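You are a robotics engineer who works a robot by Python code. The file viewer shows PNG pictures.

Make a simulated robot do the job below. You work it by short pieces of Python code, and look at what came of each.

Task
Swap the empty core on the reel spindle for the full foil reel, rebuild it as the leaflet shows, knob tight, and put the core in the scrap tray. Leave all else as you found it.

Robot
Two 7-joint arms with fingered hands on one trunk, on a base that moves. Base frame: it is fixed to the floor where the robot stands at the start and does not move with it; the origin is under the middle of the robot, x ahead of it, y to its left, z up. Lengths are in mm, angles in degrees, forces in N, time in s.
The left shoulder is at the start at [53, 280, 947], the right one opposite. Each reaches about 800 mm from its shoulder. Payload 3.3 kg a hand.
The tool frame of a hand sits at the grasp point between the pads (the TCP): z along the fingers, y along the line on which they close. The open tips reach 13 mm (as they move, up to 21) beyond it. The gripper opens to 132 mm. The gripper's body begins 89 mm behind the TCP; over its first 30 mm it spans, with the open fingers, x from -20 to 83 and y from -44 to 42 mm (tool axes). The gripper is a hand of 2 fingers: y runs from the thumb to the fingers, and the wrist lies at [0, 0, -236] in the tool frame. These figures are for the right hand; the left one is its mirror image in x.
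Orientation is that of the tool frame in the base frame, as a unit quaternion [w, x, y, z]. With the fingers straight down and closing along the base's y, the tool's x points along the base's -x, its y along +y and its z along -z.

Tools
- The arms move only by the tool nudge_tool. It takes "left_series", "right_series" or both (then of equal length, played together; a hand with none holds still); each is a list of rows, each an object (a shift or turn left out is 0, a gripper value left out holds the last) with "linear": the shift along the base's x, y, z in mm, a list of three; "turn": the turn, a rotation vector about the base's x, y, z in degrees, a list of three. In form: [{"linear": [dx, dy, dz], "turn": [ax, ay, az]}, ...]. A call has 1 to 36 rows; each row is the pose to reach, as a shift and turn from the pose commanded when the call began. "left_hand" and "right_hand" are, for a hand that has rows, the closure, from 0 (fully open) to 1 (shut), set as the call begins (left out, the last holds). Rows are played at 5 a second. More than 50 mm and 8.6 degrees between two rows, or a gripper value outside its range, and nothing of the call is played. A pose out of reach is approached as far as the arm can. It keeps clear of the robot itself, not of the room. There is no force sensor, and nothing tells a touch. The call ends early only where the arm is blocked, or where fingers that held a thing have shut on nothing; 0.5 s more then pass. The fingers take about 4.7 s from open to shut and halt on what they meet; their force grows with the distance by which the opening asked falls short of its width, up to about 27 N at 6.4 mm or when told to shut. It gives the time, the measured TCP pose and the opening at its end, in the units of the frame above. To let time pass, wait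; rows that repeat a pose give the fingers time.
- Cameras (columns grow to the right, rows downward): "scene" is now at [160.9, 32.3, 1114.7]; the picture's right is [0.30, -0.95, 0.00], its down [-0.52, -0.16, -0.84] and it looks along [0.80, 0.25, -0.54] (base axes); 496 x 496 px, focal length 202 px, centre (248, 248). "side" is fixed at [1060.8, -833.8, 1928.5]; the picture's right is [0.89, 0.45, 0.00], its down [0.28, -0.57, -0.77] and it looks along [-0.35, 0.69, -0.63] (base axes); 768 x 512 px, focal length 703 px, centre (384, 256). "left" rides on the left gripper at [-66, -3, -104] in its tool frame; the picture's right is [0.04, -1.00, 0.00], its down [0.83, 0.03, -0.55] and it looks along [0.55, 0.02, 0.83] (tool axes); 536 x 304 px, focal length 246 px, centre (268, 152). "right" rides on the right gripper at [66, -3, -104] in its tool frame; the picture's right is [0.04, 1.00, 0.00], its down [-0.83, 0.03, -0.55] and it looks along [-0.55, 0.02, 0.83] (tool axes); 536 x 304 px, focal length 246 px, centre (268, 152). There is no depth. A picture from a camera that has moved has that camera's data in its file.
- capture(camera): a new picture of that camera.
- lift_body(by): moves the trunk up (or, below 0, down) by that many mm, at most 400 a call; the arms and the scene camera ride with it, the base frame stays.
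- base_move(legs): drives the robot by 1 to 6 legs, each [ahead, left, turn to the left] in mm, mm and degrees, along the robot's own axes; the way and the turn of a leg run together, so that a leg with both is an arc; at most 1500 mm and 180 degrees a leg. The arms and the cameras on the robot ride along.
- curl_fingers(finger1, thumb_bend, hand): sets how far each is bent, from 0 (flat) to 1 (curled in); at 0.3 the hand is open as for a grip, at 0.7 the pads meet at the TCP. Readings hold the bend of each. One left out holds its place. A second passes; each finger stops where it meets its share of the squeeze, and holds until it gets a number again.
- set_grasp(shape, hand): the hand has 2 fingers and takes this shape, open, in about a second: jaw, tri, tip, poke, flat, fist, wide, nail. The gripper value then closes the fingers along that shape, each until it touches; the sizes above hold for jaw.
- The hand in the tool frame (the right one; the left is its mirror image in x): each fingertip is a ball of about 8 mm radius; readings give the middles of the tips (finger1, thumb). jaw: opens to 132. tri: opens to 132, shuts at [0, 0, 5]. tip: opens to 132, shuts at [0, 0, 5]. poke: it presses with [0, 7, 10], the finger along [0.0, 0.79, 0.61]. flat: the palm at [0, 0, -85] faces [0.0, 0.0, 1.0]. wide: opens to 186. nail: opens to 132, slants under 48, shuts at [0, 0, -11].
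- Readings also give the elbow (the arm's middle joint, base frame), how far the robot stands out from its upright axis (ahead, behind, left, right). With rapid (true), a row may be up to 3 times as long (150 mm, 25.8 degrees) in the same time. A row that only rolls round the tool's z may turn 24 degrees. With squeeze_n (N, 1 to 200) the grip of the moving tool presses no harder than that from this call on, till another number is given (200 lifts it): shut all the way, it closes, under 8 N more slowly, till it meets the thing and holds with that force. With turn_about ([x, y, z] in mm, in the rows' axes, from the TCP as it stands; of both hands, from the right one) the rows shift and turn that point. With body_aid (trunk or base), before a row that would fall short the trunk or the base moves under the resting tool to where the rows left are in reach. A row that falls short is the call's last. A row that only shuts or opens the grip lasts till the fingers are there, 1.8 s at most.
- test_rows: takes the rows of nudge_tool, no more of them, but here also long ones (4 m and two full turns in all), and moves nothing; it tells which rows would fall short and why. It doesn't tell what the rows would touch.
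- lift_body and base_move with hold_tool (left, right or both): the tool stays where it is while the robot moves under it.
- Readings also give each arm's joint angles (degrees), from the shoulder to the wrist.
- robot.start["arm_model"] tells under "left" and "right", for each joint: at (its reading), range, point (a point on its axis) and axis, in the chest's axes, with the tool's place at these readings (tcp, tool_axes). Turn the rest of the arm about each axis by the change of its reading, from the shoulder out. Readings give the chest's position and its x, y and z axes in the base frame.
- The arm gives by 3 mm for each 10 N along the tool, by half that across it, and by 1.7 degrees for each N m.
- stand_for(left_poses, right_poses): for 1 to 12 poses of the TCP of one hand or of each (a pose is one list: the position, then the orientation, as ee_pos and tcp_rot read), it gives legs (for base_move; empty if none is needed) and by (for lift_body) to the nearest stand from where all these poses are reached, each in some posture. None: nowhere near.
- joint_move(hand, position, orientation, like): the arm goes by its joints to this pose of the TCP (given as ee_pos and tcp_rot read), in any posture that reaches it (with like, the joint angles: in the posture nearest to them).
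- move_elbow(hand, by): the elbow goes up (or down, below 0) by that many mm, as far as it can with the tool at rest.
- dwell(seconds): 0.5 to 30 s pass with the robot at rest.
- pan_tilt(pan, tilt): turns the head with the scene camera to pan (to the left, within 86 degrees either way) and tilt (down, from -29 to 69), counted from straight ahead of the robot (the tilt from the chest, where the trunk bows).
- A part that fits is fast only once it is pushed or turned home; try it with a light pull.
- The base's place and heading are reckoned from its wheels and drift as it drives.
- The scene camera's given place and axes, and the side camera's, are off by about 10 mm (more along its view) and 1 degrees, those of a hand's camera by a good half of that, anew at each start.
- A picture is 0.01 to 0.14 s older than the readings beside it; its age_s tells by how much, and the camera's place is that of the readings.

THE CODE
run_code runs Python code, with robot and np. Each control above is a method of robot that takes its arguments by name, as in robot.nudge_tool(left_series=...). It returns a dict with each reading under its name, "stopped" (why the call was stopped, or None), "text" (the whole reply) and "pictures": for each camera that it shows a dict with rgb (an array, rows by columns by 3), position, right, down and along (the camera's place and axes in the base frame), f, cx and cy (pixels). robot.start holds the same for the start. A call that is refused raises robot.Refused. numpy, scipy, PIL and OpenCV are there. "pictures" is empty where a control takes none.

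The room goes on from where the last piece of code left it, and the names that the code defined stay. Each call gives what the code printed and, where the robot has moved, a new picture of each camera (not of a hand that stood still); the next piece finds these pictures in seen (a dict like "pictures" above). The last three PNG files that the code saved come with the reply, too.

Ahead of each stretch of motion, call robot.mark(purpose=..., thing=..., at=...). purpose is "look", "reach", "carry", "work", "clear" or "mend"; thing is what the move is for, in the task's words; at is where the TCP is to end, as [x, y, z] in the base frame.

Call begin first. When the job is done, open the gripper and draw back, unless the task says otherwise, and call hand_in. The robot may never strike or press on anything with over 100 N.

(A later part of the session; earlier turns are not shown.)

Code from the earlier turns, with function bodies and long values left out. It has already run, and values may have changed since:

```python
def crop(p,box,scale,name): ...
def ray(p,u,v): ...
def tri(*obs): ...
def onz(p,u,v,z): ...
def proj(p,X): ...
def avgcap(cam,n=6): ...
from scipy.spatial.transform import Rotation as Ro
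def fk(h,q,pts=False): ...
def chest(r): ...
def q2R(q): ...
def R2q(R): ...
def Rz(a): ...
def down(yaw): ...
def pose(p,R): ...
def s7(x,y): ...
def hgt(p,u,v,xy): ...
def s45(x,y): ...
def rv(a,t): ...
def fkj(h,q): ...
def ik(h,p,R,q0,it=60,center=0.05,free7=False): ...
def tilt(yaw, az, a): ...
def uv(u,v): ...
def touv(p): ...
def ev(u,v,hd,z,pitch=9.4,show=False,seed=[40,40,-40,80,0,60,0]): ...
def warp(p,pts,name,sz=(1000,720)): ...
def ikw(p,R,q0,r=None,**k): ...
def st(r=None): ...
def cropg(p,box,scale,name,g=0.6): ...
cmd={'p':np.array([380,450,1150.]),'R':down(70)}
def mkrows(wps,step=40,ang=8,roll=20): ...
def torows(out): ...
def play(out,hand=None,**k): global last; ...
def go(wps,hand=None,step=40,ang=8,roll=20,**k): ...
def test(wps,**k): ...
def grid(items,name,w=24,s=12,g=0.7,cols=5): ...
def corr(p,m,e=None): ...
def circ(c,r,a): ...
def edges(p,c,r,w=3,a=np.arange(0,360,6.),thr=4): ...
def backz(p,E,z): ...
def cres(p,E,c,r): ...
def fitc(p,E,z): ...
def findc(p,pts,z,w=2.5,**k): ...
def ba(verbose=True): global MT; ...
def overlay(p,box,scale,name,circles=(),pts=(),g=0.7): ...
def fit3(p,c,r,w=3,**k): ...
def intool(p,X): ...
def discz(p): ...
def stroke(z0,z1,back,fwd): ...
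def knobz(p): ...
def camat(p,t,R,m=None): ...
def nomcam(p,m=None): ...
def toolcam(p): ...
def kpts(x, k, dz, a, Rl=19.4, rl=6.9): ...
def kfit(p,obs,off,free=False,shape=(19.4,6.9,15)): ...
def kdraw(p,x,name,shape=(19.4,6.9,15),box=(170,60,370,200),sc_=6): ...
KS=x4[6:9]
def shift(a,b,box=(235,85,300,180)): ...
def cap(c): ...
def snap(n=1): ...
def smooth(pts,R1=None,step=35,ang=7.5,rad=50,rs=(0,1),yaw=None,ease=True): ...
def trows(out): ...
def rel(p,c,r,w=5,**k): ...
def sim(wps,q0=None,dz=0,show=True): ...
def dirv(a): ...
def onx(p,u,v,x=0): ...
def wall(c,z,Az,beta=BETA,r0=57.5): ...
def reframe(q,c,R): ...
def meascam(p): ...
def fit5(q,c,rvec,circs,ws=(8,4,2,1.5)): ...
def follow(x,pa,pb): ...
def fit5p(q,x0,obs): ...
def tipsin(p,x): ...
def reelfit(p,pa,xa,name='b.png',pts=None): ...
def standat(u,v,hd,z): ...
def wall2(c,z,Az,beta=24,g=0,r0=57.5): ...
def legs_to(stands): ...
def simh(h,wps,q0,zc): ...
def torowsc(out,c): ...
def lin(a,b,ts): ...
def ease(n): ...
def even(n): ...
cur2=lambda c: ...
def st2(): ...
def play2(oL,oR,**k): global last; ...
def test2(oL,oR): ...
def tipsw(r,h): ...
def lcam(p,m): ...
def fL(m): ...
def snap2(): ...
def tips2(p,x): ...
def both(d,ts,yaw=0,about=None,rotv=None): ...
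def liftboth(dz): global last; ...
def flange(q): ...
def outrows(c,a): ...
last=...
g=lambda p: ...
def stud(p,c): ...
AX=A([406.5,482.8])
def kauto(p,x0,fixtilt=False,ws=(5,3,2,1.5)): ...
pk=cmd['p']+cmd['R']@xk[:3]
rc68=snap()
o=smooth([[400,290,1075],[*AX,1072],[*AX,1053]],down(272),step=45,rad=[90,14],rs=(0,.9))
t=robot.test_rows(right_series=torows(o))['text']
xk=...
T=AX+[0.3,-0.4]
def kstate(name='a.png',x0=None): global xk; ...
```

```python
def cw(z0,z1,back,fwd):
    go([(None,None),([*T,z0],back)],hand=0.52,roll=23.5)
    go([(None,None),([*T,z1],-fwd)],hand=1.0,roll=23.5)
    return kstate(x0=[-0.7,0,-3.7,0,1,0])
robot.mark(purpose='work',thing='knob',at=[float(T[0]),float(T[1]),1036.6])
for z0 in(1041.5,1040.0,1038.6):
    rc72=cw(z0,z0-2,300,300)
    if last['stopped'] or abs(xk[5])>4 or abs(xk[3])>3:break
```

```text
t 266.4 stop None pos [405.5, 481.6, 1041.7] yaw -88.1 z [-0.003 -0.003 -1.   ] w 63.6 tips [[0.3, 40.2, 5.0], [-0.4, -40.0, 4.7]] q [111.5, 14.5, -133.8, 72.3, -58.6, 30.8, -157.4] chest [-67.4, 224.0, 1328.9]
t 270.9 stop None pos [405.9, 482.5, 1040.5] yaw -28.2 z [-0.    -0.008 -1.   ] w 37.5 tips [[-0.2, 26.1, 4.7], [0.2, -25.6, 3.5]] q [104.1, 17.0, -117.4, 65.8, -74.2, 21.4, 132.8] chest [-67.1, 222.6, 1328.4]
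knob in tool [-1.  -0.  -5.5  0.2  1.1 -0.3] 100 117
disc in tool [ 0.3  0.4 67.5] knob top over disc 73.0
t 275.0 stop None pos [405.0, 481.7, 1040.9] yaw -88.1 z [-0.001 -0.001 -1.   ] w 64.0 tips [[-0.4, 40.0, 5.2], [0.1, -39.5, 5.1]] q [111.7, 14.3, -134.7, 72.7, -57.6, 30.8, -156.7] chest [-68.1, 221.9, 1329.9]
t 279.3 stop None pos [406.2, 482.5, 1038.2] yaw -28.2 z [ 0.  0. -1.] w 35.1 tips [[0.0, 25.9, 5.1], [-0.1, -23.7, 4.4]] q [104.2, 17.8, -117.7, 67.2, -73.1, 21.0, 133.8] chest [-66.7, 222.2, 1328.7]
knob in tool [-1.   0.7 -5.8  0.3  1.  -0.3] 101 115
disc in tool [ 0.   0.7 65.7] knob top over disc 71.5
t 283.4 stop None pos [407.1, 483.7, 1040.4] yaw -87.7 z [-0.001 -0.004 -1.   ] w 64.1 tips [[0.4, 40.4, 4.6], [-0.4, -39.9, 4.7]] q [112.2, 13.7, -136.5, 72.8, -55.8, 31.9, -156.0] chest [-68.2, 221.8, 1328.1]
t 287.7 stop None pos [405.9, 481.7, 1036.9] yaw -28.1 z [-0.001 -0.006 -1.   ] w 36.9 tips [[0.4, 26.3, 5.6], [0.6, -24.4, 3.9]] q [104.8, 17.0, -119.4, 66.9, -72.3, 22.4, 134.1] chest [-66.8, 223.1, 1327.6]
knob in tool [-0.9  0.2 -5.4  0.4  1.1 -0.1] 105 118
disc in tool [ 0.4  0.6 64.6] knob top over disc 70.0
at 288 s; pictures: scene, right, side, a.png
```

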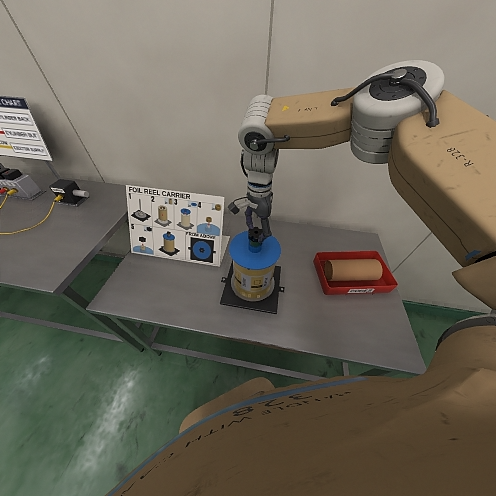

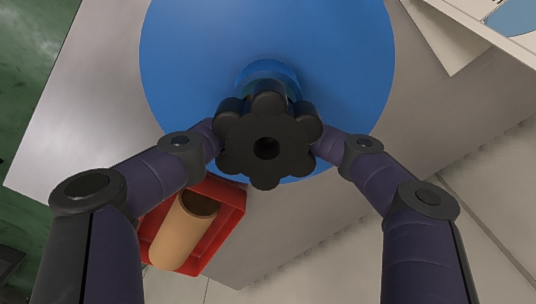

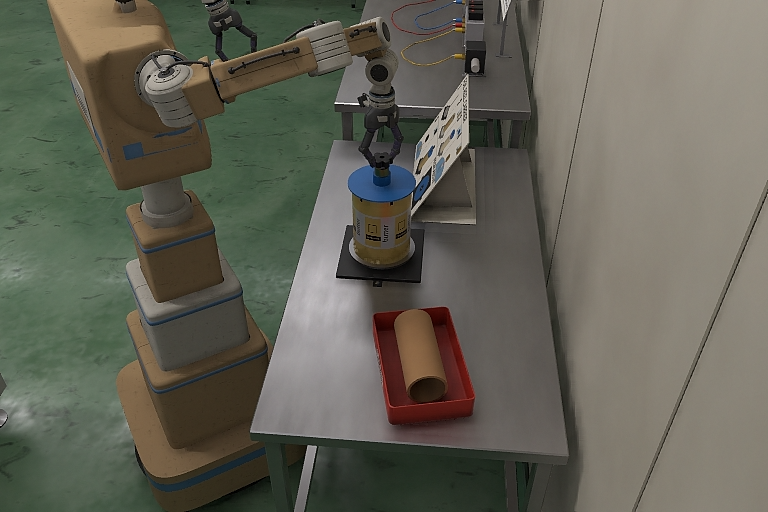

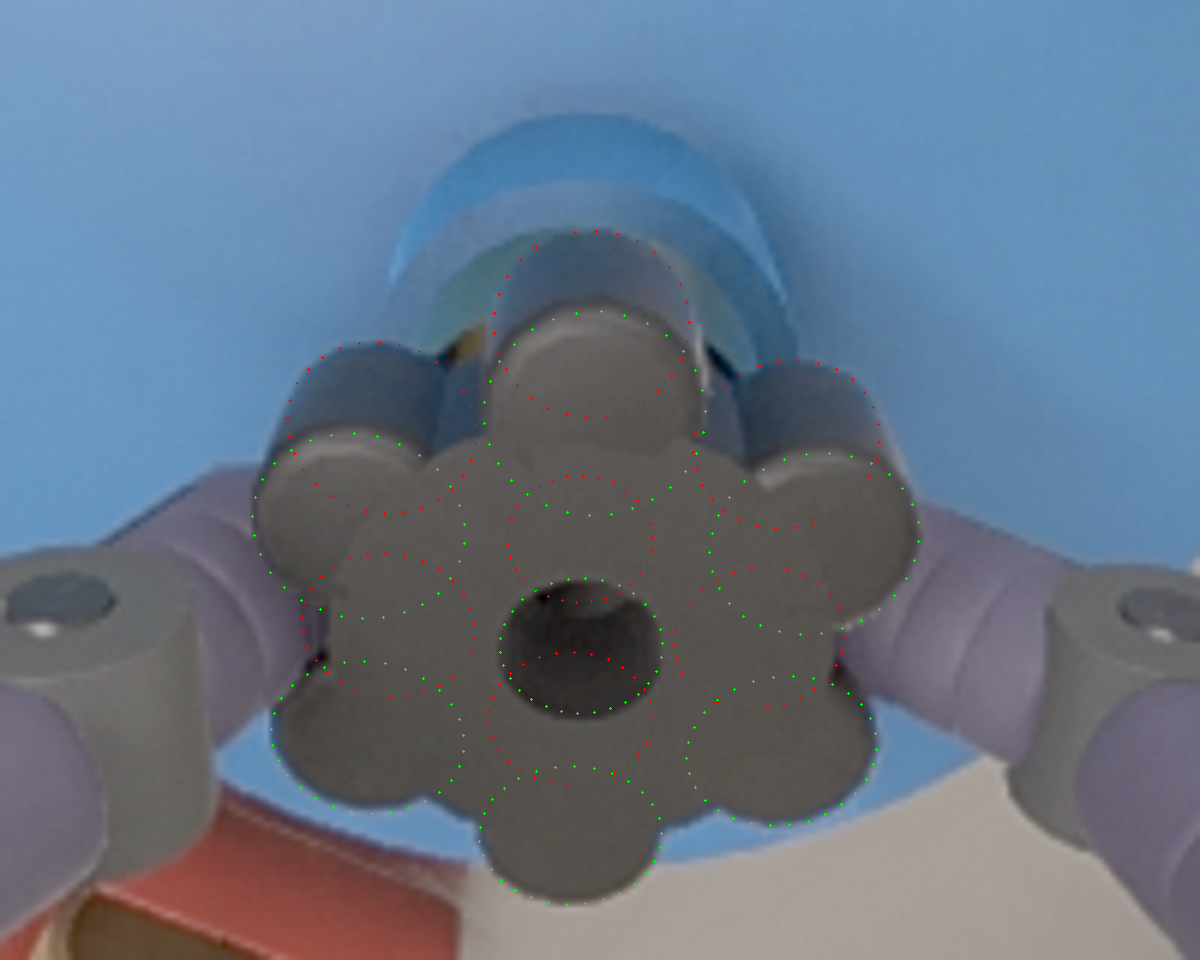

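```python
robot.mark(purpose='work',thing='knob',at=[float(T[0]),float(T[1]),1036.5])
go([(None,None),([*T,1038.2],300)],hand=0.52,roll=23.5)
tot=0
def lag(): return round(Ro.from_matrix(q2R(last['right_tcp_rot'])@cmd['R'].T).as_rotvec(degrees=True)[2],2)
for i,a in enumerate((100,45,40,30,25,20,20,20)):
    tot+=a
    go(([(None,None)] if i==0 else [])+[([*T,1038-tot*1.75/360],-a)],hand=1.0 if i==0 else None,roll=20 if i==0 else 15)
    rc73=kstate(x0=[-0.9,0,-4.5,0,1,0]);print('total',tot,'lag',lag())
    if last['stopped'] or abs(xk[5])>1.5 or lag()>0.8 or last['right_width']>40:break
```

```text
t 291.8 stop None pos [405.6, 481.5, 1038.7] yaw -87.7 z [ 0.001 -0.001 -1.   ] w 63.6 tips [[-0.4, 40.0, 5.3], [0.1, -40.7, 3.0]] q [111.2, 14.6, -134.0, 72.8, -58.0, 30.0, -157.1] chest [-67.4, 223.7, 1329.5]
t 294.5 stop None pos [406.8, 483.8, 1037.8] yaw 171.6 z [ 0.004 -0.    -1.   ] w 36.1 tips [[-0.5, 26.4, 4.3], [-0.7, -26.5, 4.6]] q [103.4, 17.9, -116.0, 66.7, -74.4, 19.7, -66.7] chest [-66.7, 223.6, 1329.1]
knob in tool [-1.1 -0.2 -5.1 -0.2  3.7 -0.4] 93 115
disc in tool [-1.4 -0.1 64.9] knob top over disc 70.0
total 100 lag -0.38
t 295.4 stop None pos [406.9, 483.6, 1037.7] yaw 126.8 z [ 0.005  0.002 -1.   ] w 36.1 tips [[0.1, 24.5, 4.4], [-0.7, -26.5, 4.6]] q [104.1, 17.7, -117.4, 67.2, -73.3, 20.6, -21.1] chest [-66.7, 222.9, 1327.9]
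knob in tool [-1.1 -0.7 -4.8 -0.8  2.9 -0.8] 96 116
disc in tool [-1.3  0.3 64.8] knob top over disc 69.6
total 145 lag -0.23
t 296.5 stop None pos [407.1, 483.6, 1037.4] yaw 86.7 z [ 0.006 -0.003 -1.   ] w 35.9 tips [[0.1, 24.5, 4.4], [-0.7, -26.5, 4.6]] q [104.3, 17.6, -117.6, 67.5, -73.3, 20.5, 19.1] chest [-66.2, 223.2, 1327.9]
knob in tool [-1.2 -0.5 -4.6 -0.3  2.5 -0.5] 101 116
disc in tool [-0.7  0.9 64.6] knob top over disc 69.2
total 185 lag -0.32
t 297.3 stop None pos [407.2, 483.4, 1037.3] yaw 56.6 z [ 0.009 -0.004 -1.   ] w 35.9 tips [[0.1, 24.5, 4.4], [-0.7, -26.5, 4.6]] q [103.6, 17.5, -116.6, 66.5, -74.3, 19.9, 48.4] chest [-65.4, 225.1, 1328.1]
knob in tool [-1.  -0.5 -4.5 -1.   1.1 -0.7] 100 118
disc in tool [-0.3  1.2 64.4] knob top over disc 68.9
total 215 lag -0.38
t 298.0 stop None pos [407.6, 482.9, 1037.0] yaw 31.9 z [ 0.003 -0.003 -1.   ] w 35.9 tips [[0.2, 25.5, 5.6], [0.1, -25.6, 4.2]] q [103.6, 17.6, -116.8, 66.5, -74.1, 20.2, 73.0] chest [-65.4, 224.9, 1328.3]
knob in tool [-1.1 -0.1 -4.4 -0.   1.  -0.5] 105 117
disc in tool [ 0.   0.9 64.4] knob top over disc 68.8
total 240 lag -0.06
t 298.8 stop None pos [407.6, 482.7, 1036.9] yaw 12.1 z [ 0.002  0.    -1.   ] w 36.1 tips [[0.2, 25.5, 5.6], [0.1, -25.6, 4.2]] q [103.6, 17.7, -116.5, 66.5, -74.1, 20.2, 92.7] chest [-66.1, 222.3, 1328.0]
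knob in tool [-0.9  0.  -4.5  0.3  1.1 -0.6] 101 116
disc in tool [ 0.3  0.4 64.1] knob top over disc 68.6
total 260 lag 0.06
t 299.6 stop None pos [407.4, 482.7, 1036.8] yaw -7.8 z [ 0.002 -0.002 -1.   ] w 36.1 tips [[0.2, 25.5, 5.6], [0.1, -25.6, 4.2]] q [103.8, 17.3, -117.2, 66.3, -74.0, 20.8, 112.7] chest [-66.0, 222.2, 1327.8]
knob in tool [-0.9  0.  -4.5  0.2  1.1 -0.7] 100 118
disc in tool [ 0.6  0.6 64.1] knob top over disc 68.6
total 280 lag 0.2
t 300.4 stop None pos [406.1, 481.3, 1036.0] yaw -27.5 z [ 0.  0. -1.] w 35.7 tips [[0.2, 25.5, 5.6], [0.1, -25.6, 4.2]] q [102.7, 18.0, -114.8, 66.1, -75.3, 19.0, 131.7] chest [-65.9, 222.5, 1328.1]
knob in tool [-0.9  0.5 -4.4  0.9  0.9 -1.1] 102 118
disc in tool [ 0.1  0.2 64.2] knob top over disc 68.6
total 300 lag 0.46
at 300 s; pictures: scene, side, a.png
```

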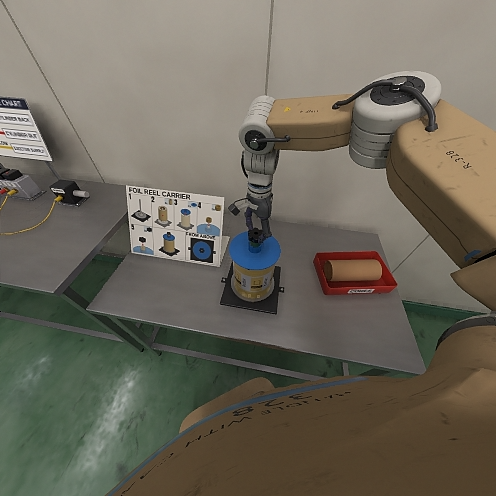

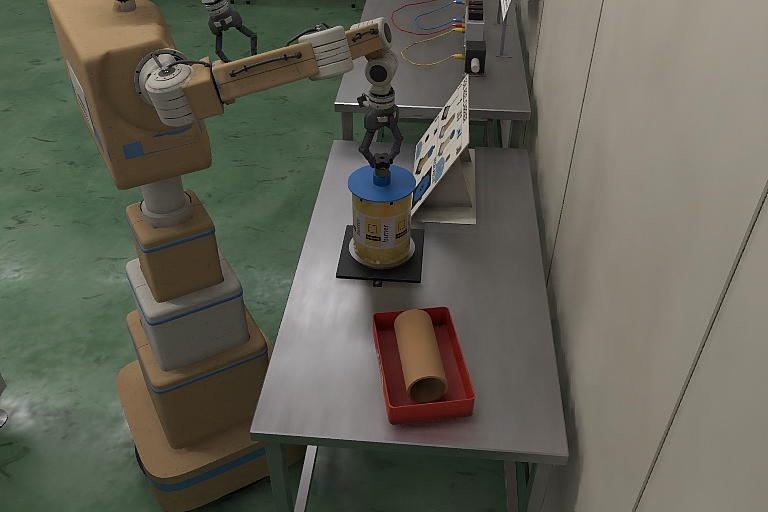

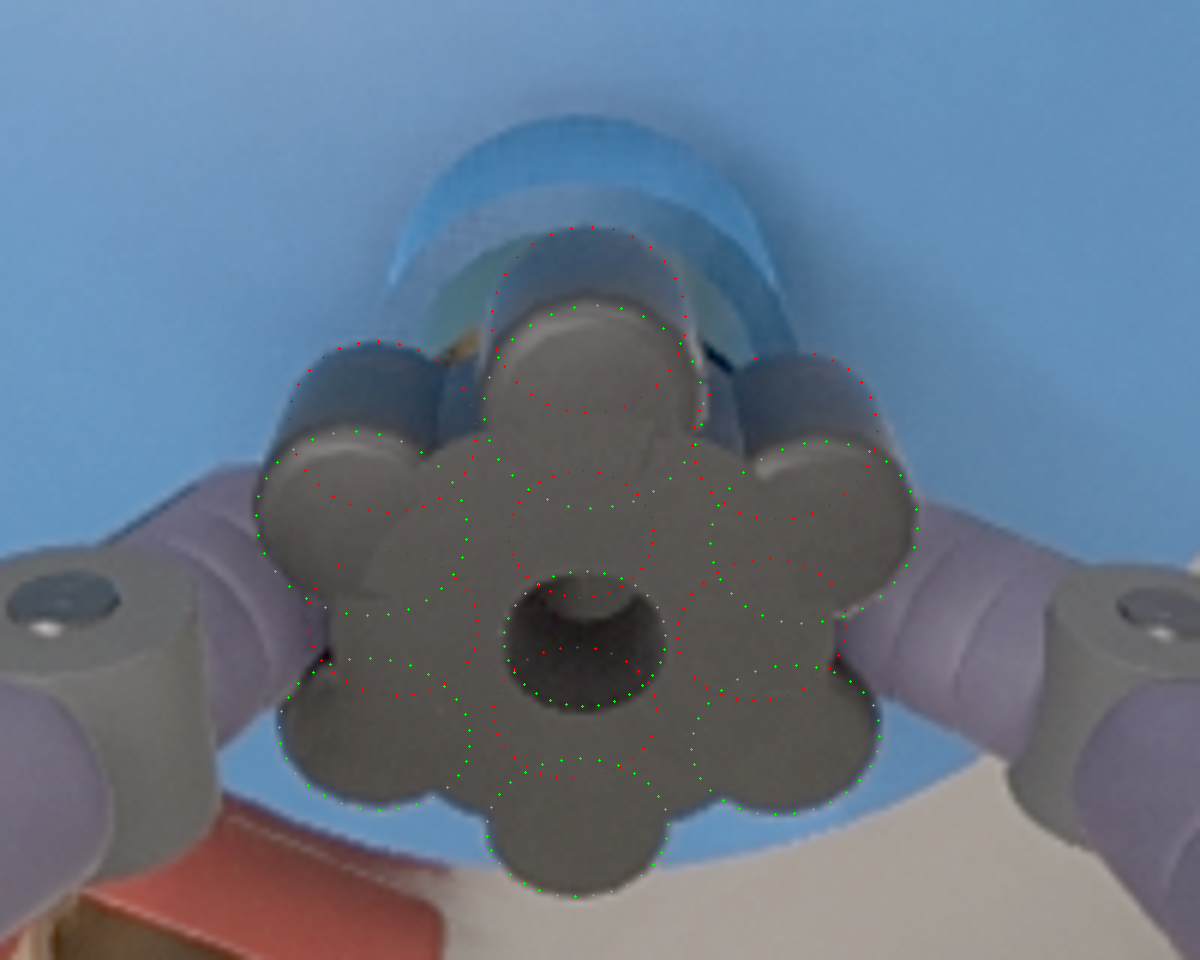

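```python
sdA=cap('side')
for a in(10,10,10):
    tot+=a
    go([(None,-a)],roll=5)
    rc74=kstate();print('total',tot,'lag',lag(),'reel label shift',shift(sdA,cap('side'),(358,205,406,255)))
    if last['stopped'] or abs(xk[5])>4 or lag()>1.6:break
```

```text
t 301.3 stop None pos [405.9, 481.4, 1035.9] yaw -37.1 z [ 0.001 -0.003 -1.   ] w 35.6 tips [[0.2, 25.5, 5.6], [0.1, -25.6, 4.2]] q [104.9, 17.2, -119.7, 67.4, -71.7, 22.4, 143.4] chest [-67.0, 223.3, 1328.6]
knob in tool [-1.   0.4 -4.3  0.4  1.  -1.1] 98 117
disc in tool [ 0.1  0.5 64.3] knob top over disc 68.6
total 310 lag 0.91 reel label shift (array([0.01, 0.01], dtype=float32), 0.999)
t 302.5 stop None pos [405.6, 481.3, 1036.0] yaw -47.2 z [-0.001 -0.002 -1.   ] w 35.5 tips [[0.2, 25.5, 5.6], [0.1, -25.6, 4.2]] q [103.7, 17.6, -117.0, 66.5, -73.8, 20.7, 152.3] chest [-67.2, 223.1, 1328.6]
knob in tool [-1.   0.7 -4.2  0.6  0.8 -1.1] 95 117
disc in tool [-0.1  0.6 64.3] knob top over disc 68.4
total 320 lag 0.82 reel label shift (array([-0.  ,  0.01], dtype=float32), 0.998)
t 303.2 stop None pos [405.1, 483.0, 1037.5] yaw -56.3 z [-0.001 -0.002 -1.   ] w 35.5 tips [[0.0, 26.9, 5.2], [0.1, -25.6, 4.2]] q [102.8, 17.7, -114.9, 65.5, -75.6, 19.5, 160.0] chest [-67.2, 223.1, 1328.7]
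knob in tool [-0.9  0.7 -4.2  0.6  0.8 -2.1] 94 119
disc in tool [ 0.2  0.7 64.3] knob top over disc 68.5
total 330 lag 1.69 reel label shift (array([-0.03,  0.02], dtype=float32), 0.999)
at 303 s; pictures: scene, right, side, a.png
```

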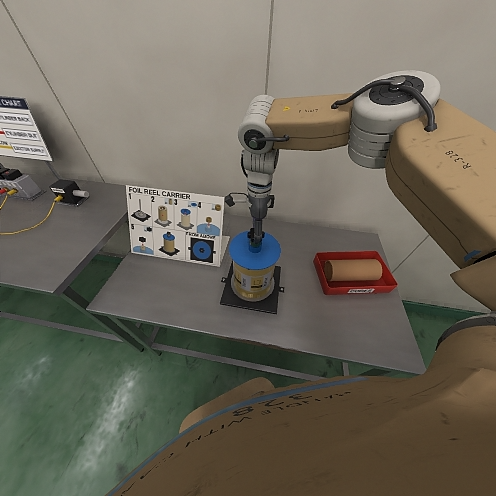

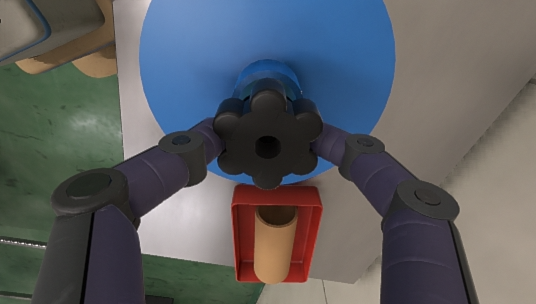

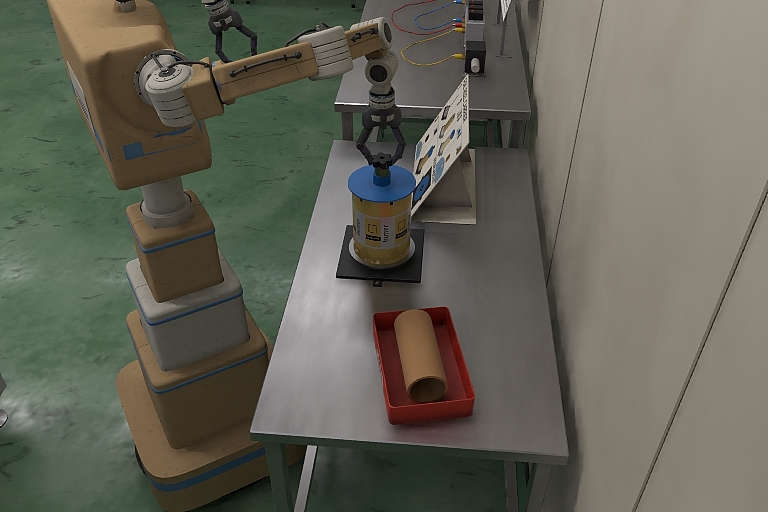

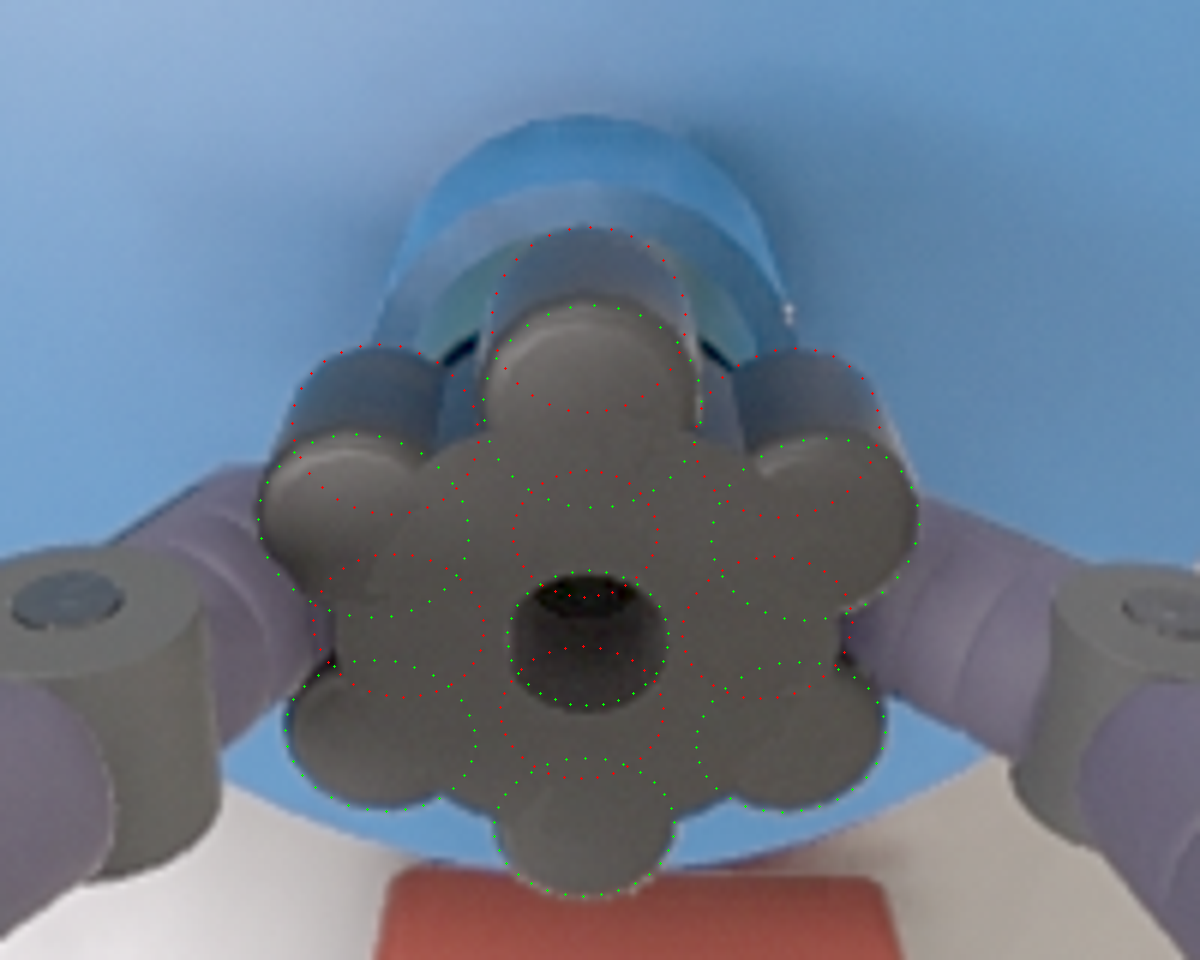

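```python
print(cmd)
print(kstate()); print(lag())
print(last['text'])
```

```text
{'p': array([ 406.8       ,  482.4       , 1036.54166667]), 'R': array([[-5.29919264e-01,  8.48048096e-01,  5.57575983e-19],
       [ 8.48048096e-01,  5.29919264e-01, -1.22318500e-19],
       [ 5.11422070e-19,  2.53574956e-19, -1.00000000e+00]])}
knob in tool [-0.9  0.7 -4.2  0.6  0.8 -2.1] 92 119
disc in tool [ 0.2  0.7 64.3] knob top over disc 68.5
{'position': array([ 367.8,  535.9, 1141.2]), 'right': array([ 0.8079,  0.5893, -0.0026]), 'down': array([ 0.4912, -0.671 ,  0.5553]), 'along': array([ 0.3255, -0.4499, -0.8316]), 'f': 245.6, 'cx': 268.0, 'cy': 152.0, 'age_s': 0.021, 'rgb': array([[[112, 104,  95],
        [120, 113, 103],
        [121, 113, 102],
        ...,
        [117, 108,  98],
        [116, 107,  98],
        [118, 109,  99]],

       [[119, 111, 101],
        [122, 114, 103],
        [122, 114, 103],
        ...,
        [116, 108,  98],
        [117, 108,  98],
        [117, 107,  98]],

       [[118, 111, 100],
        [121, 113, 102],
        [122, 114, 102],
        ...,
        [116, 108,  98],
        [117, 107,  98],
        [118, 108,  98]],

       ...,

       [[ 73,  89,  71],
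        [ 73,  88,  70],
        [ 72,  88,  70],
        ...,
        [152, 141, 127],
        [152, 142, 127],
        [153, 142, 128]],

       [[ 73,  89,  71],
        [ 73,  88,  70],
        [ 73,  89,  70],
        ...,
        [152, 141, 126],
        [151, 141, 126],
        [152, 142, 128]],

       [[ 71,  87,  69],
        [ 71,  86,  68],
        [ 71,  87,  69],
        ...,
        [152, 141, 126],
        [152, 142, 127],
        [152, 142, 128]]], shape=(304, 536, 3), dtype=uint8), 'r': {'stopped': None, 'text': "time_s: 303.2\nleft_ee_pos: [-166.8, 722.6, 1089.3]\nleft_tcp_rot: [-0.14, 0.879, -0.451, 0.071]\nleft_width: 53.5\nleft_shape: jaw\nleft_bend: [0.54, 0.53]\nleft_fingertips: [[-0.1, 33.9, 5.2], [0.1, -35.3, 4.2]]\nleft_joint angles: [100.1, 70.6, -87.0, 127.4, -83.2, -1.0, -53.2]\nleft_elbow: [-441.9, 640.2, 1352.5]\nright_ee_pos: [405.1, 483.0, 1037.5]\nright_tcp_rot: [0.0, 0.472, 0.882, -0.001]\nright_width: 35.5\nright_shape: jaw\nright_bend: [0.59, 0.59]\nright_fingertips: [[0.0, 26.9, 5.2], [0.1, -25.6, 4.2]]\nright_joint angles: [102.8, 17.7, -114.9, 65.5, -75.6, 19.5, 160.0]\nright_elbow: [386.0, 277.1, 1379.8]\nright joints allow a turn about the tool's z of: [10.0, -350.0]\ntrunk travel left (down, up): [-610.0, 151.0]\nrobot x, y, heading: [-67.8, 217.4, 56.1]\nstands out: [547.0, 291.0, 610.0, 419.0]\nchest position: [-67.2, 223.1, 1328.7]\nchest axes: [[0.5573, 0.8303, -0.0082], [-0.8303, 0.5573, -0.0005], [0.0042, 0.0071, 1.0]]\nhead pan, tilt: [-24.9, 48.0]", 'time_s': 303.2, 'left_ee_pos': [-166.8, 722.6, 1089.3], 'left_tcp_rot': [-0.14, 0.879, -0.451, 0.071], 'left_width': 53.5, 'left_shape': 'jaw', 'left_bend': [0.54, 0.53], 'left_fingertips': [[-0.1, 33.9, 5.2], [0.1, -35.3, 4.2]], 'left_joint angles': [100.1, 70.6, -87.0, 127.4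, -83.2, -1.0, -53.2], 'left_elbow': [-441.9, 640.2, 1352.5], 'right_ee_pos': [405.1, 483.0, 1037.5], 'right_tcp_rot': [0.0, 0.472, 0.882, -0.001], 'right_width': 35.5, 'right_shape': 'jaw', 'right_bend': [0.59, 0.59], 'right_fingertips': [[0.0, 26.9, 5.2], [0.1, -25.6, 4.2]], 'right_joint angles': [102.8, 17.7, -114.9, 65.5, -75.6, 19.5, 160.0], 'right_elbow': [386.0, 277.1, 1379.8], "right joints allow a turn about the tool's z of": [10.0, -350.0], 'trunk travel left (down, up)': [-610.0, 151.0], 'robot x, y, heading': [-67.8, 217.4, 56.1], 'stands out': [547.0, 291.0, 610.0, 419.0], 'chest position': [-67.2, 223.1, 1328.7], 'chest axes': [[0.5573, 0.8303, -0.0082], [-0.8303, 0.5573, -0.0005], [0.0042, 0.0071, 1.0]], 'head pan, tilt': [-24.9, 48.0], 'pictures': {}}, 'cmd': (array([ 406.8       ,  482.4       , 1036.54166667]), array([[-5.29919264e-01,  8.48048096e-01,  5.57575983e-19],
       [ 8.48048096e-01,  5.29919264e-01, -1.22318500e-19],
       [ 5.11422070e-19,  2.53574956e-19, -1.00000000e+00]]))}
1.69
time_s: 303.2
left_ee_pos: [-166.8, 722.6, 1089.3]
left_tcp_rot: [-0.14, 0.879, -0.451, 0.071]
left_width: 53.5
left_shape: jaw
left_bend: [0.54, 0.53]
left_fingertips: [[-0.1, 33.9, 5.2], [0.1, -35.3, 4.2]]
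left_joint angles: [100.1, 70.6, -87.0, 127.4, -83.2, -1.0, -53.2]
left_elbow: [-441.9, 640.2, 1352.5]
right_ee_pos: [405.1, 483.0, 1037.5]
right_tcp_rot: [0.0, 0.472, 0.882, -0.001]
right_width: 35.5
right_shape: jaw
right_bend: [0.59, 0.59]
right_fingertips: [[0.0, 26.9, 5.2], [0.1, -25.6, 4.2]]
right_joint angles: [102.8, 17.7, -114.9, 65.5, -75.6, 19.5, 160.0]
right_elbow: [386.0, 277.1, 1379.8]
right joints allow a turn about the tool's z of: [10.0, -350.0]
trunk travel left (down, up): [-610.0, 151.0]
robot x, y, heading: [-67.8, 217.4, 56.1]
stands out: [547.0, 291.0, 610.0, 419.0]
chest position: [-67.2, 223.1, 1328.7]
chest axes: [[0.5573, 0.8303, -0.0082], [-0.8303, 0.5573, -0.0005], [0.0042, 0.0071, 1.0]]
head pan, tilt: [-24.9, 48.0]
at 303 s; pictures: a.png
```

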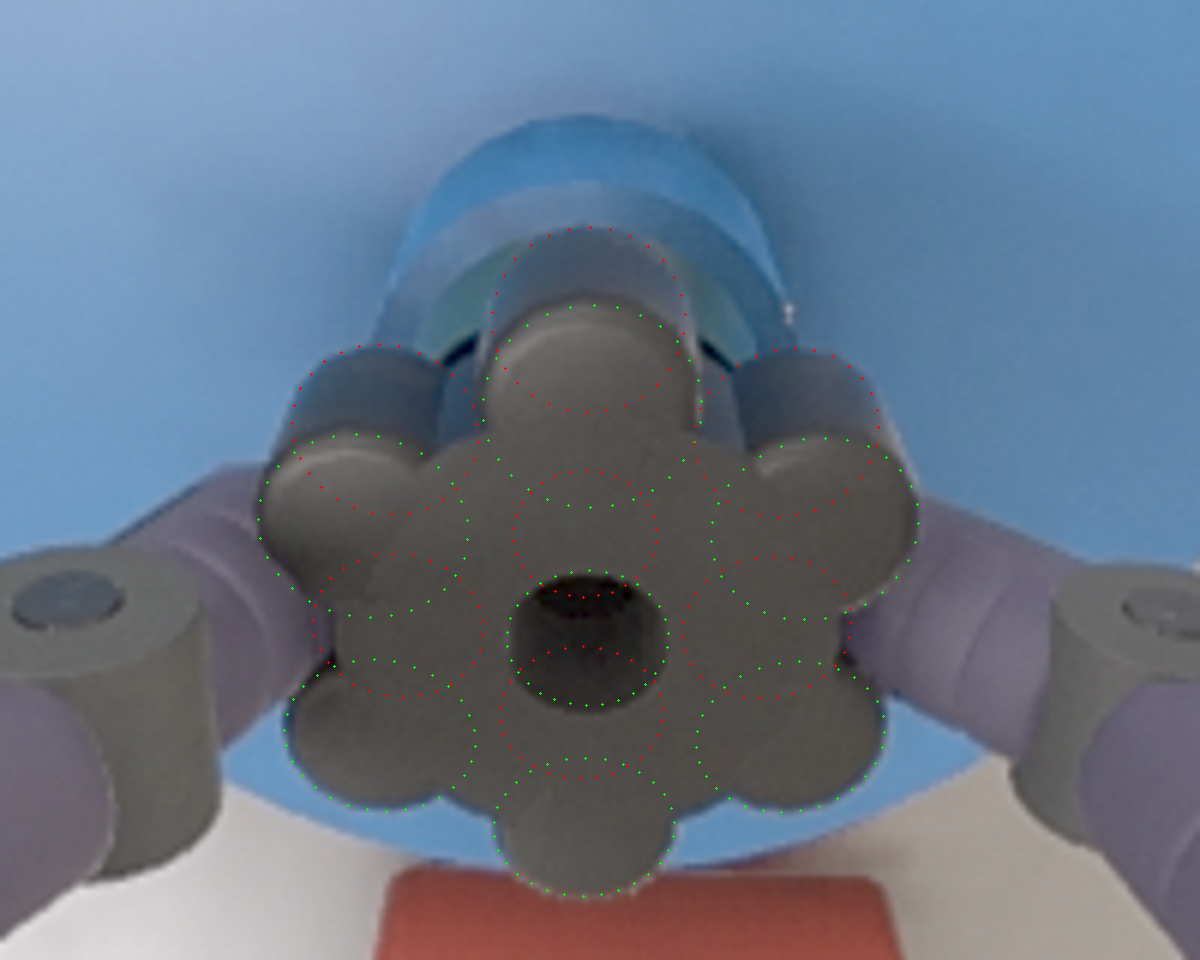

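```python
robot.mark(purpose='work',thing='knob',at=[*T,1036.5])
go([(None,-6)],roll=3)
_=kstate(); print(lag())
```

```text
t 304.5 stop None pos [405.0, 483.1, 1037.7] yaw -62.7 z [ 0.004 -0.    -1.   ] w 35.2 tips [[-0.7, 26.2, 5.1], [0.1, -25.6, 4.2]] q [102.2, 18.1, -113.2, 65.6, -76.8, 18.0, 166.2] chest [-67.0, 223.1, 1327.8]
knob in tool [-0.9  0.7 -4.1  1.   0.9 -1.6] 98 118
disc in tool [ 0.4  0.1 64.5] knob top over disc 68.6
1.33
at 305 s; pictures: scene, right, side, a.png
```

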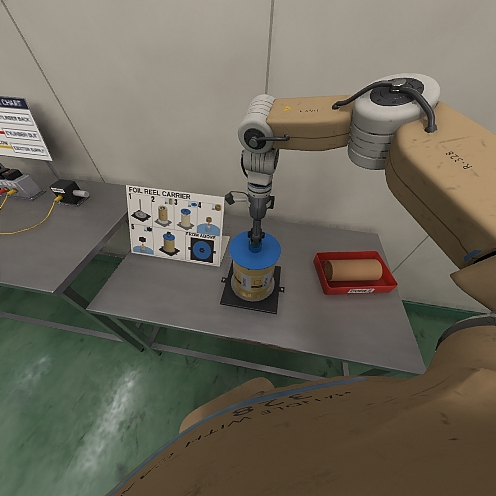

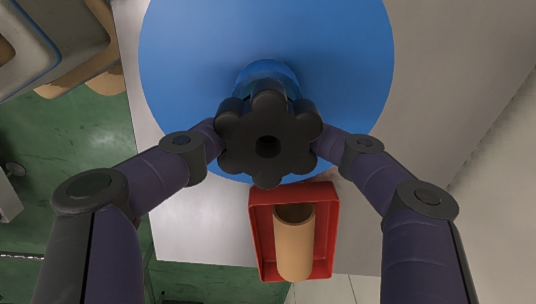

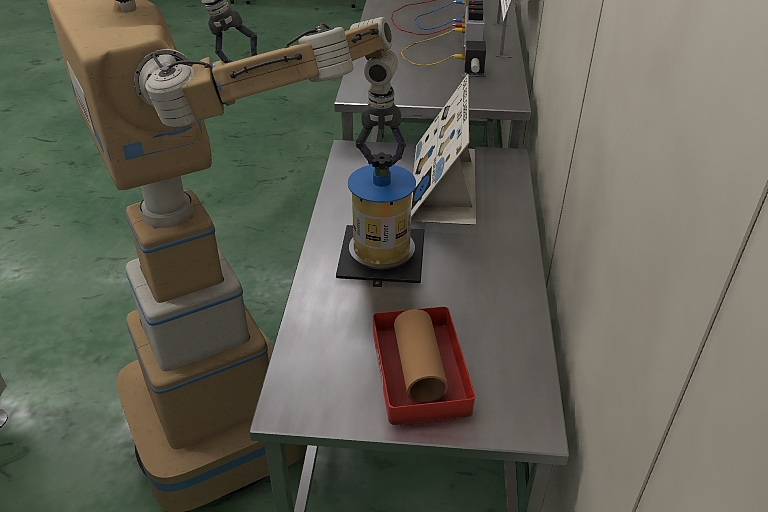

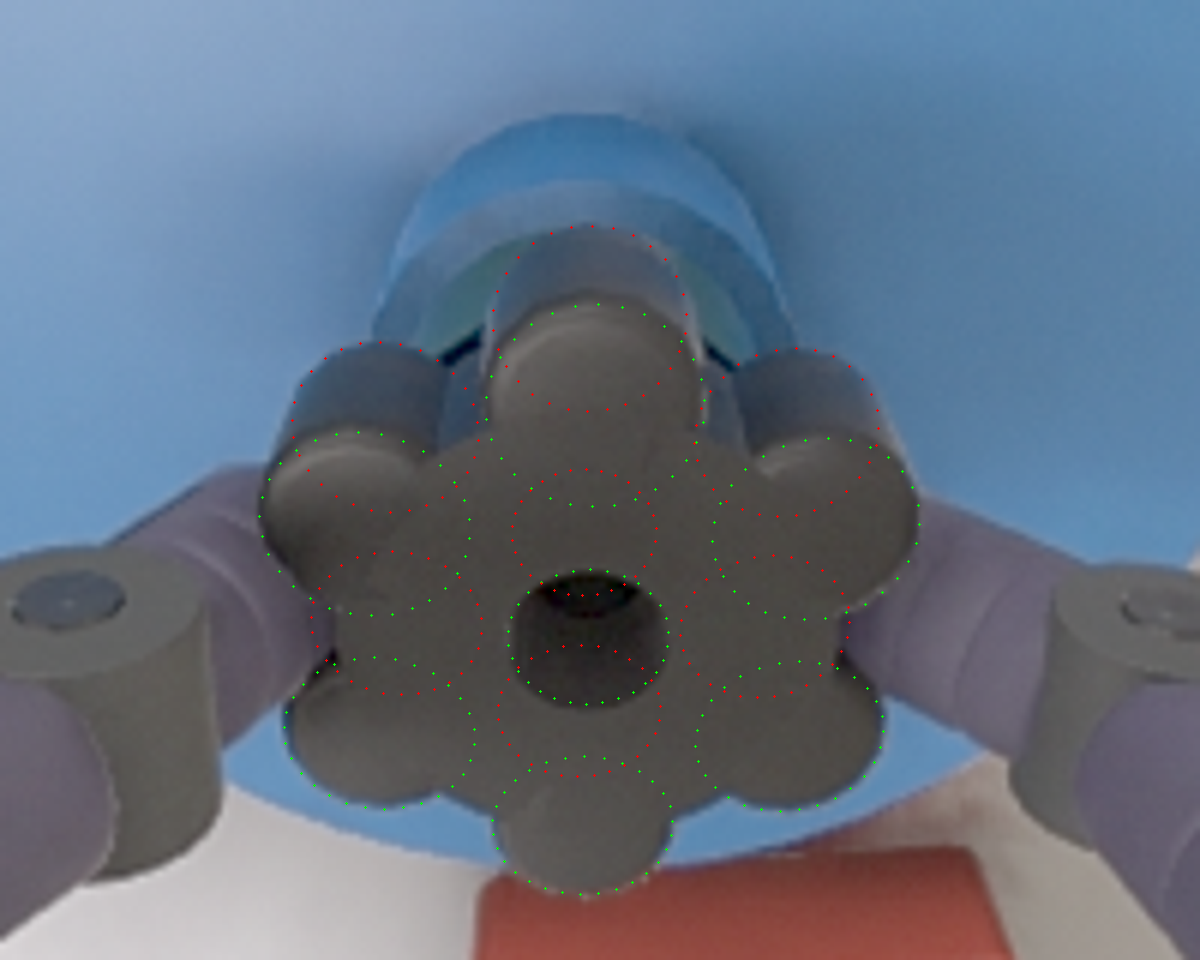

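```python
import types
fs=[k for k,v in globals().items() if isinstance(v,types.FunctionType)]
print(fs)
p=cap('scene'); cropg(p,(115,175,295,325),6,'b.png')
p=cap('side'); cropg(p,(320,130,450,300),6,'c.png')
```

```text
['crop', 'ray', 'tri', 'onz', 'proj', 'avgcap', 'least_squares', 'fk', 'chest', 'q2R', 'R2q', 'Rz', 'down', 'pose', 's7', 'hgt', 's45', 'rv', 'fkj', 'ik', 'tilt', 'uv', 'touv', 'ev', 'warp', 'ikw', 'st', 'cropg', 'mkrows', 'torows', 'play', 'go', 'test', 'snap', 'grid', 'map_coordinates', 'gaussian_filter1d', 'corr', 'circ', 'edges', 'backz', 'cres', 'fitc', 'findc', 'ba', 'overlay', 'fit3', 'intool', 'nomcam', 'discz', 'stroke', 'knobz', 'camat', 'toolcam', 'kpts', 'kfit', 'kdraw', 'shift', 'cap', 'make_interp_spline', 'smooth', 'trows', 'rel', 'sim', 'dirv', 'onx', 'wall', 'reframe', 'meascam', 'fit5', 'follow', 'f', 'fit5p', 'tipsin', 'reelfit', 'standat', 'wall2', 'g', 'legs_to', 'simh', 'torowsc', 'lin', 'ease', 'even', 'cur2', 'st2', 'play2', 'test2', 'tipsw', 'lcam', 'fL', 'snap2', 'tips2', 'both', 'liftboth', 'flange', 'outrows', 'stud', 'kauto', 'kstate', 'cw', 'lag']
at 305 s; pictures: b.png, c.png
```

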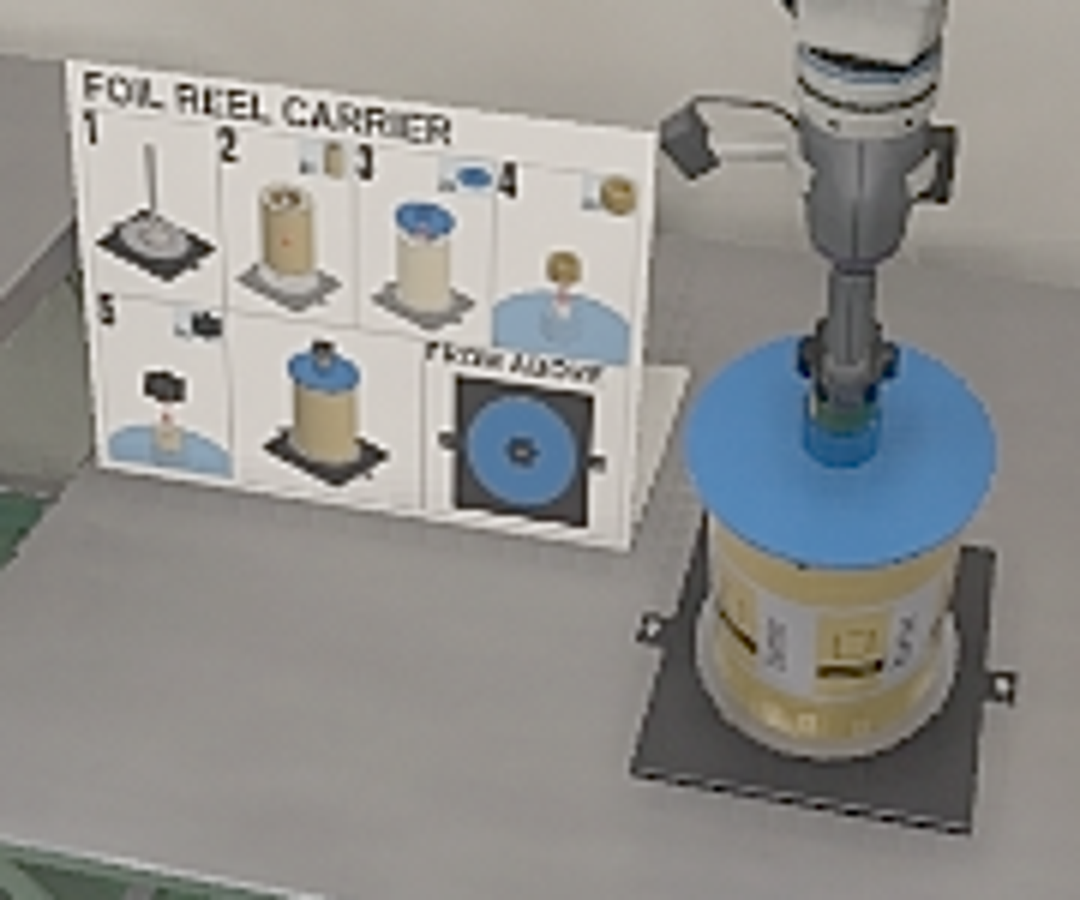

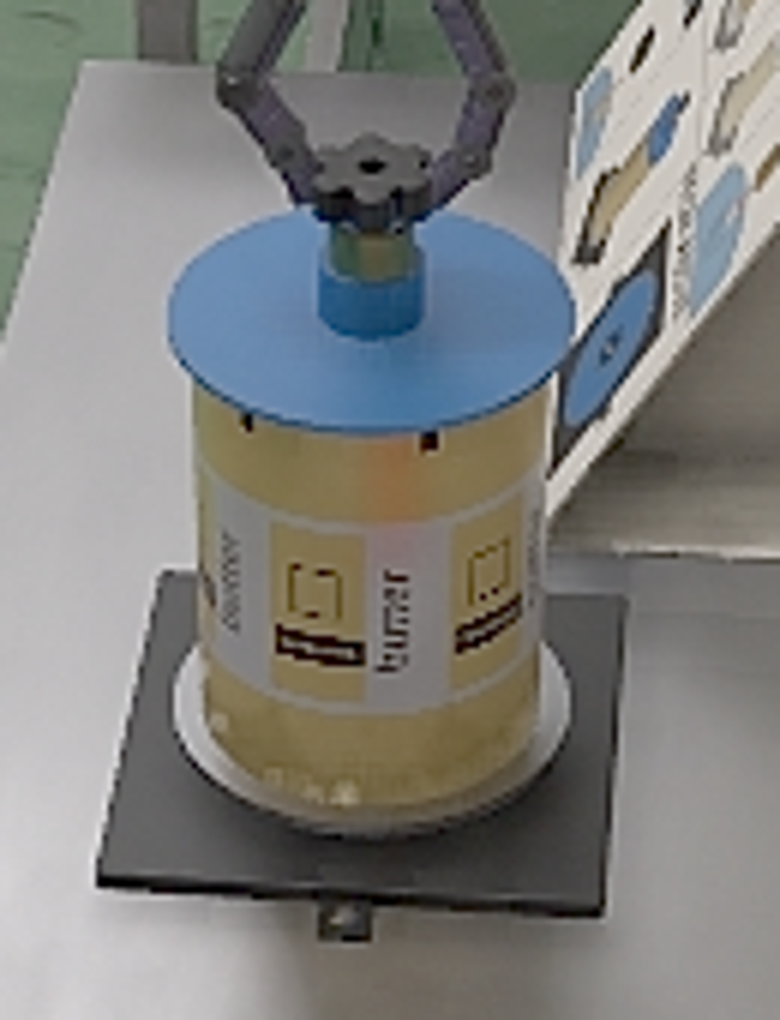

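```python
robot.mark(purpose='work',thing='knob',at=[*T,1036.4])
s0=cap('side')
_=cw(1036.5,1036.4,62,20); print(lag())
```

```text
t 306.6 stop None pos [405.1, 481.6, 1039.8] yaw -1.6 z [-0.    -0.002 -1.   ] w 63.7 tips [[0.9, 40.0, 5.3], [-0.1, -39.4, 3.8]] q [107.3, 16.4, -124.8, 69.4, -67.3, 25.5, 110.8] chest [-67.4, 222.7, 1328.0]
t 308.5 stop None pos [405.2, 482.7, 1038.3] yaw -19.6 z [ 0.001 -0.006 -1.   ] w 38.0 tips [[0.1, 26.8, 4.5], [0.4, -26.0, 3.7]] q [105.2, 16.7, -120.4, 67.1, -71.5, 23.1, 126.0] chest [-66.0, 222.1, 1328.0]
knob in tool [-1.9  0.8 -2.8  0.3  1.  -5.3] 99 116
disc in tool [-0.6  1.4 65.7] knob top over disc 68.5
2.42
at 309 s; pictures: scene, right, side, a.png
```

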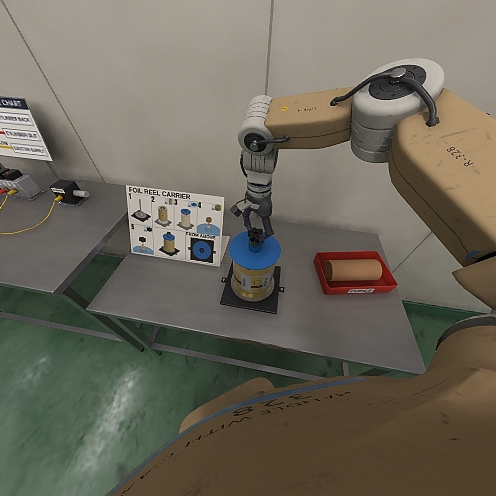

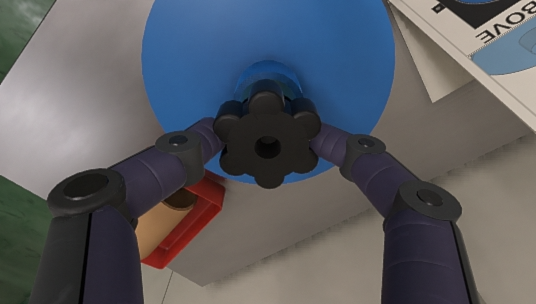

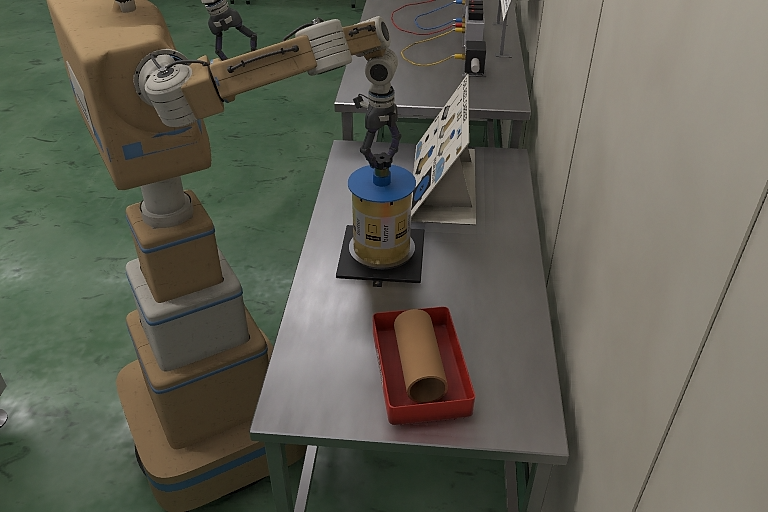

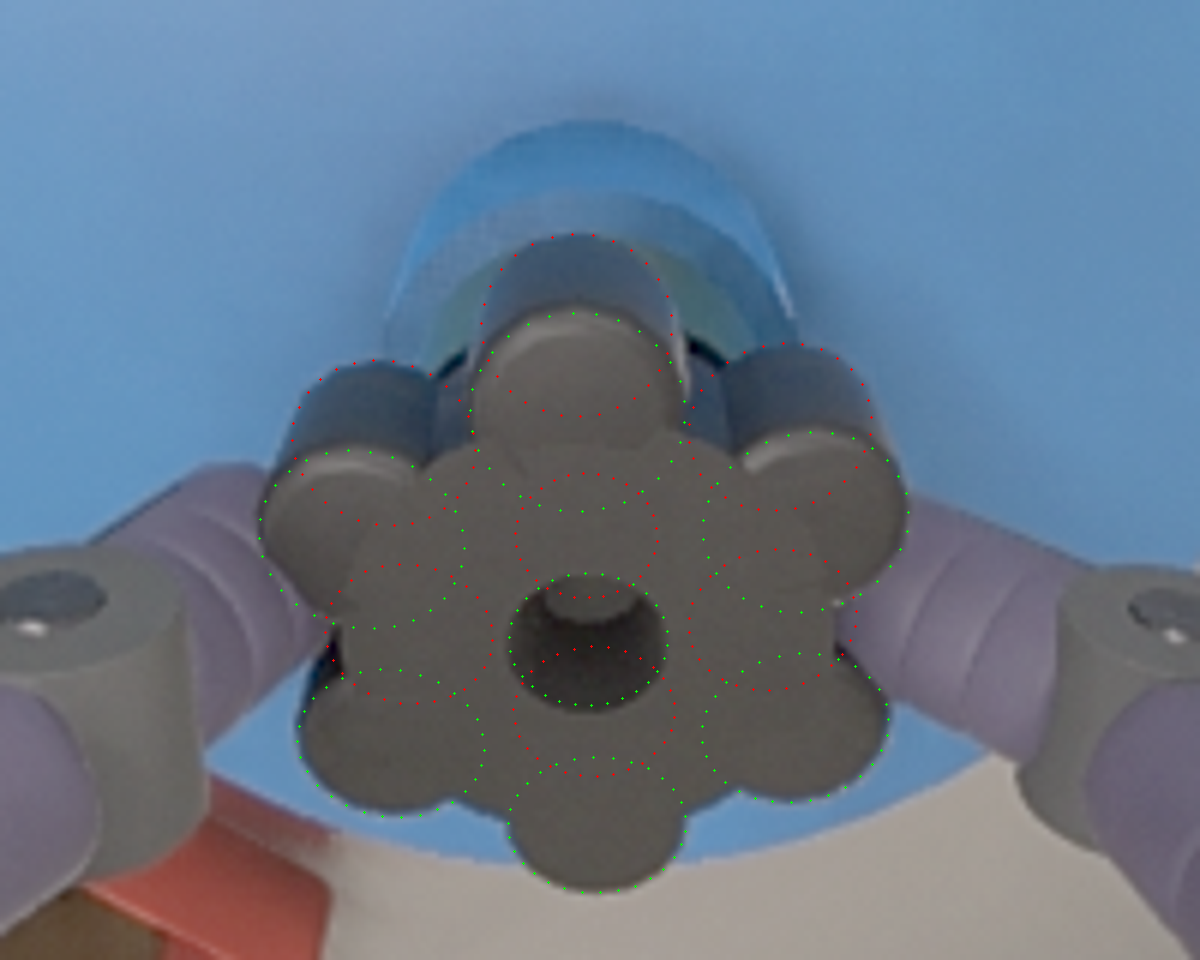

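```python
go([(None,-10)],roll=5)
_=kstate(); print(lag())
```

```text
t 309.3 stop None pos [404.2, 481.1, 1037.5] yaw -29.1 z [-0.003 -0.003 -1.   ] w 39.4 tips [[0.4, 27.3, 5.0], [-0.7, -27.4, 3.7]] q [104.7, 17.1, -119.2, 67.1, -72.3, 22.4, 135.1] chest [-67.8, 223.0, 1328.8]
knob in tool [-3.3  1.8 -2.5  0.   1.  -9.5] 99 118
disc in tool [-2.3  2.3 66. ] knob top over disc 68.5
2.93
at 309 s; pictures: scene, right, side, a.png
```

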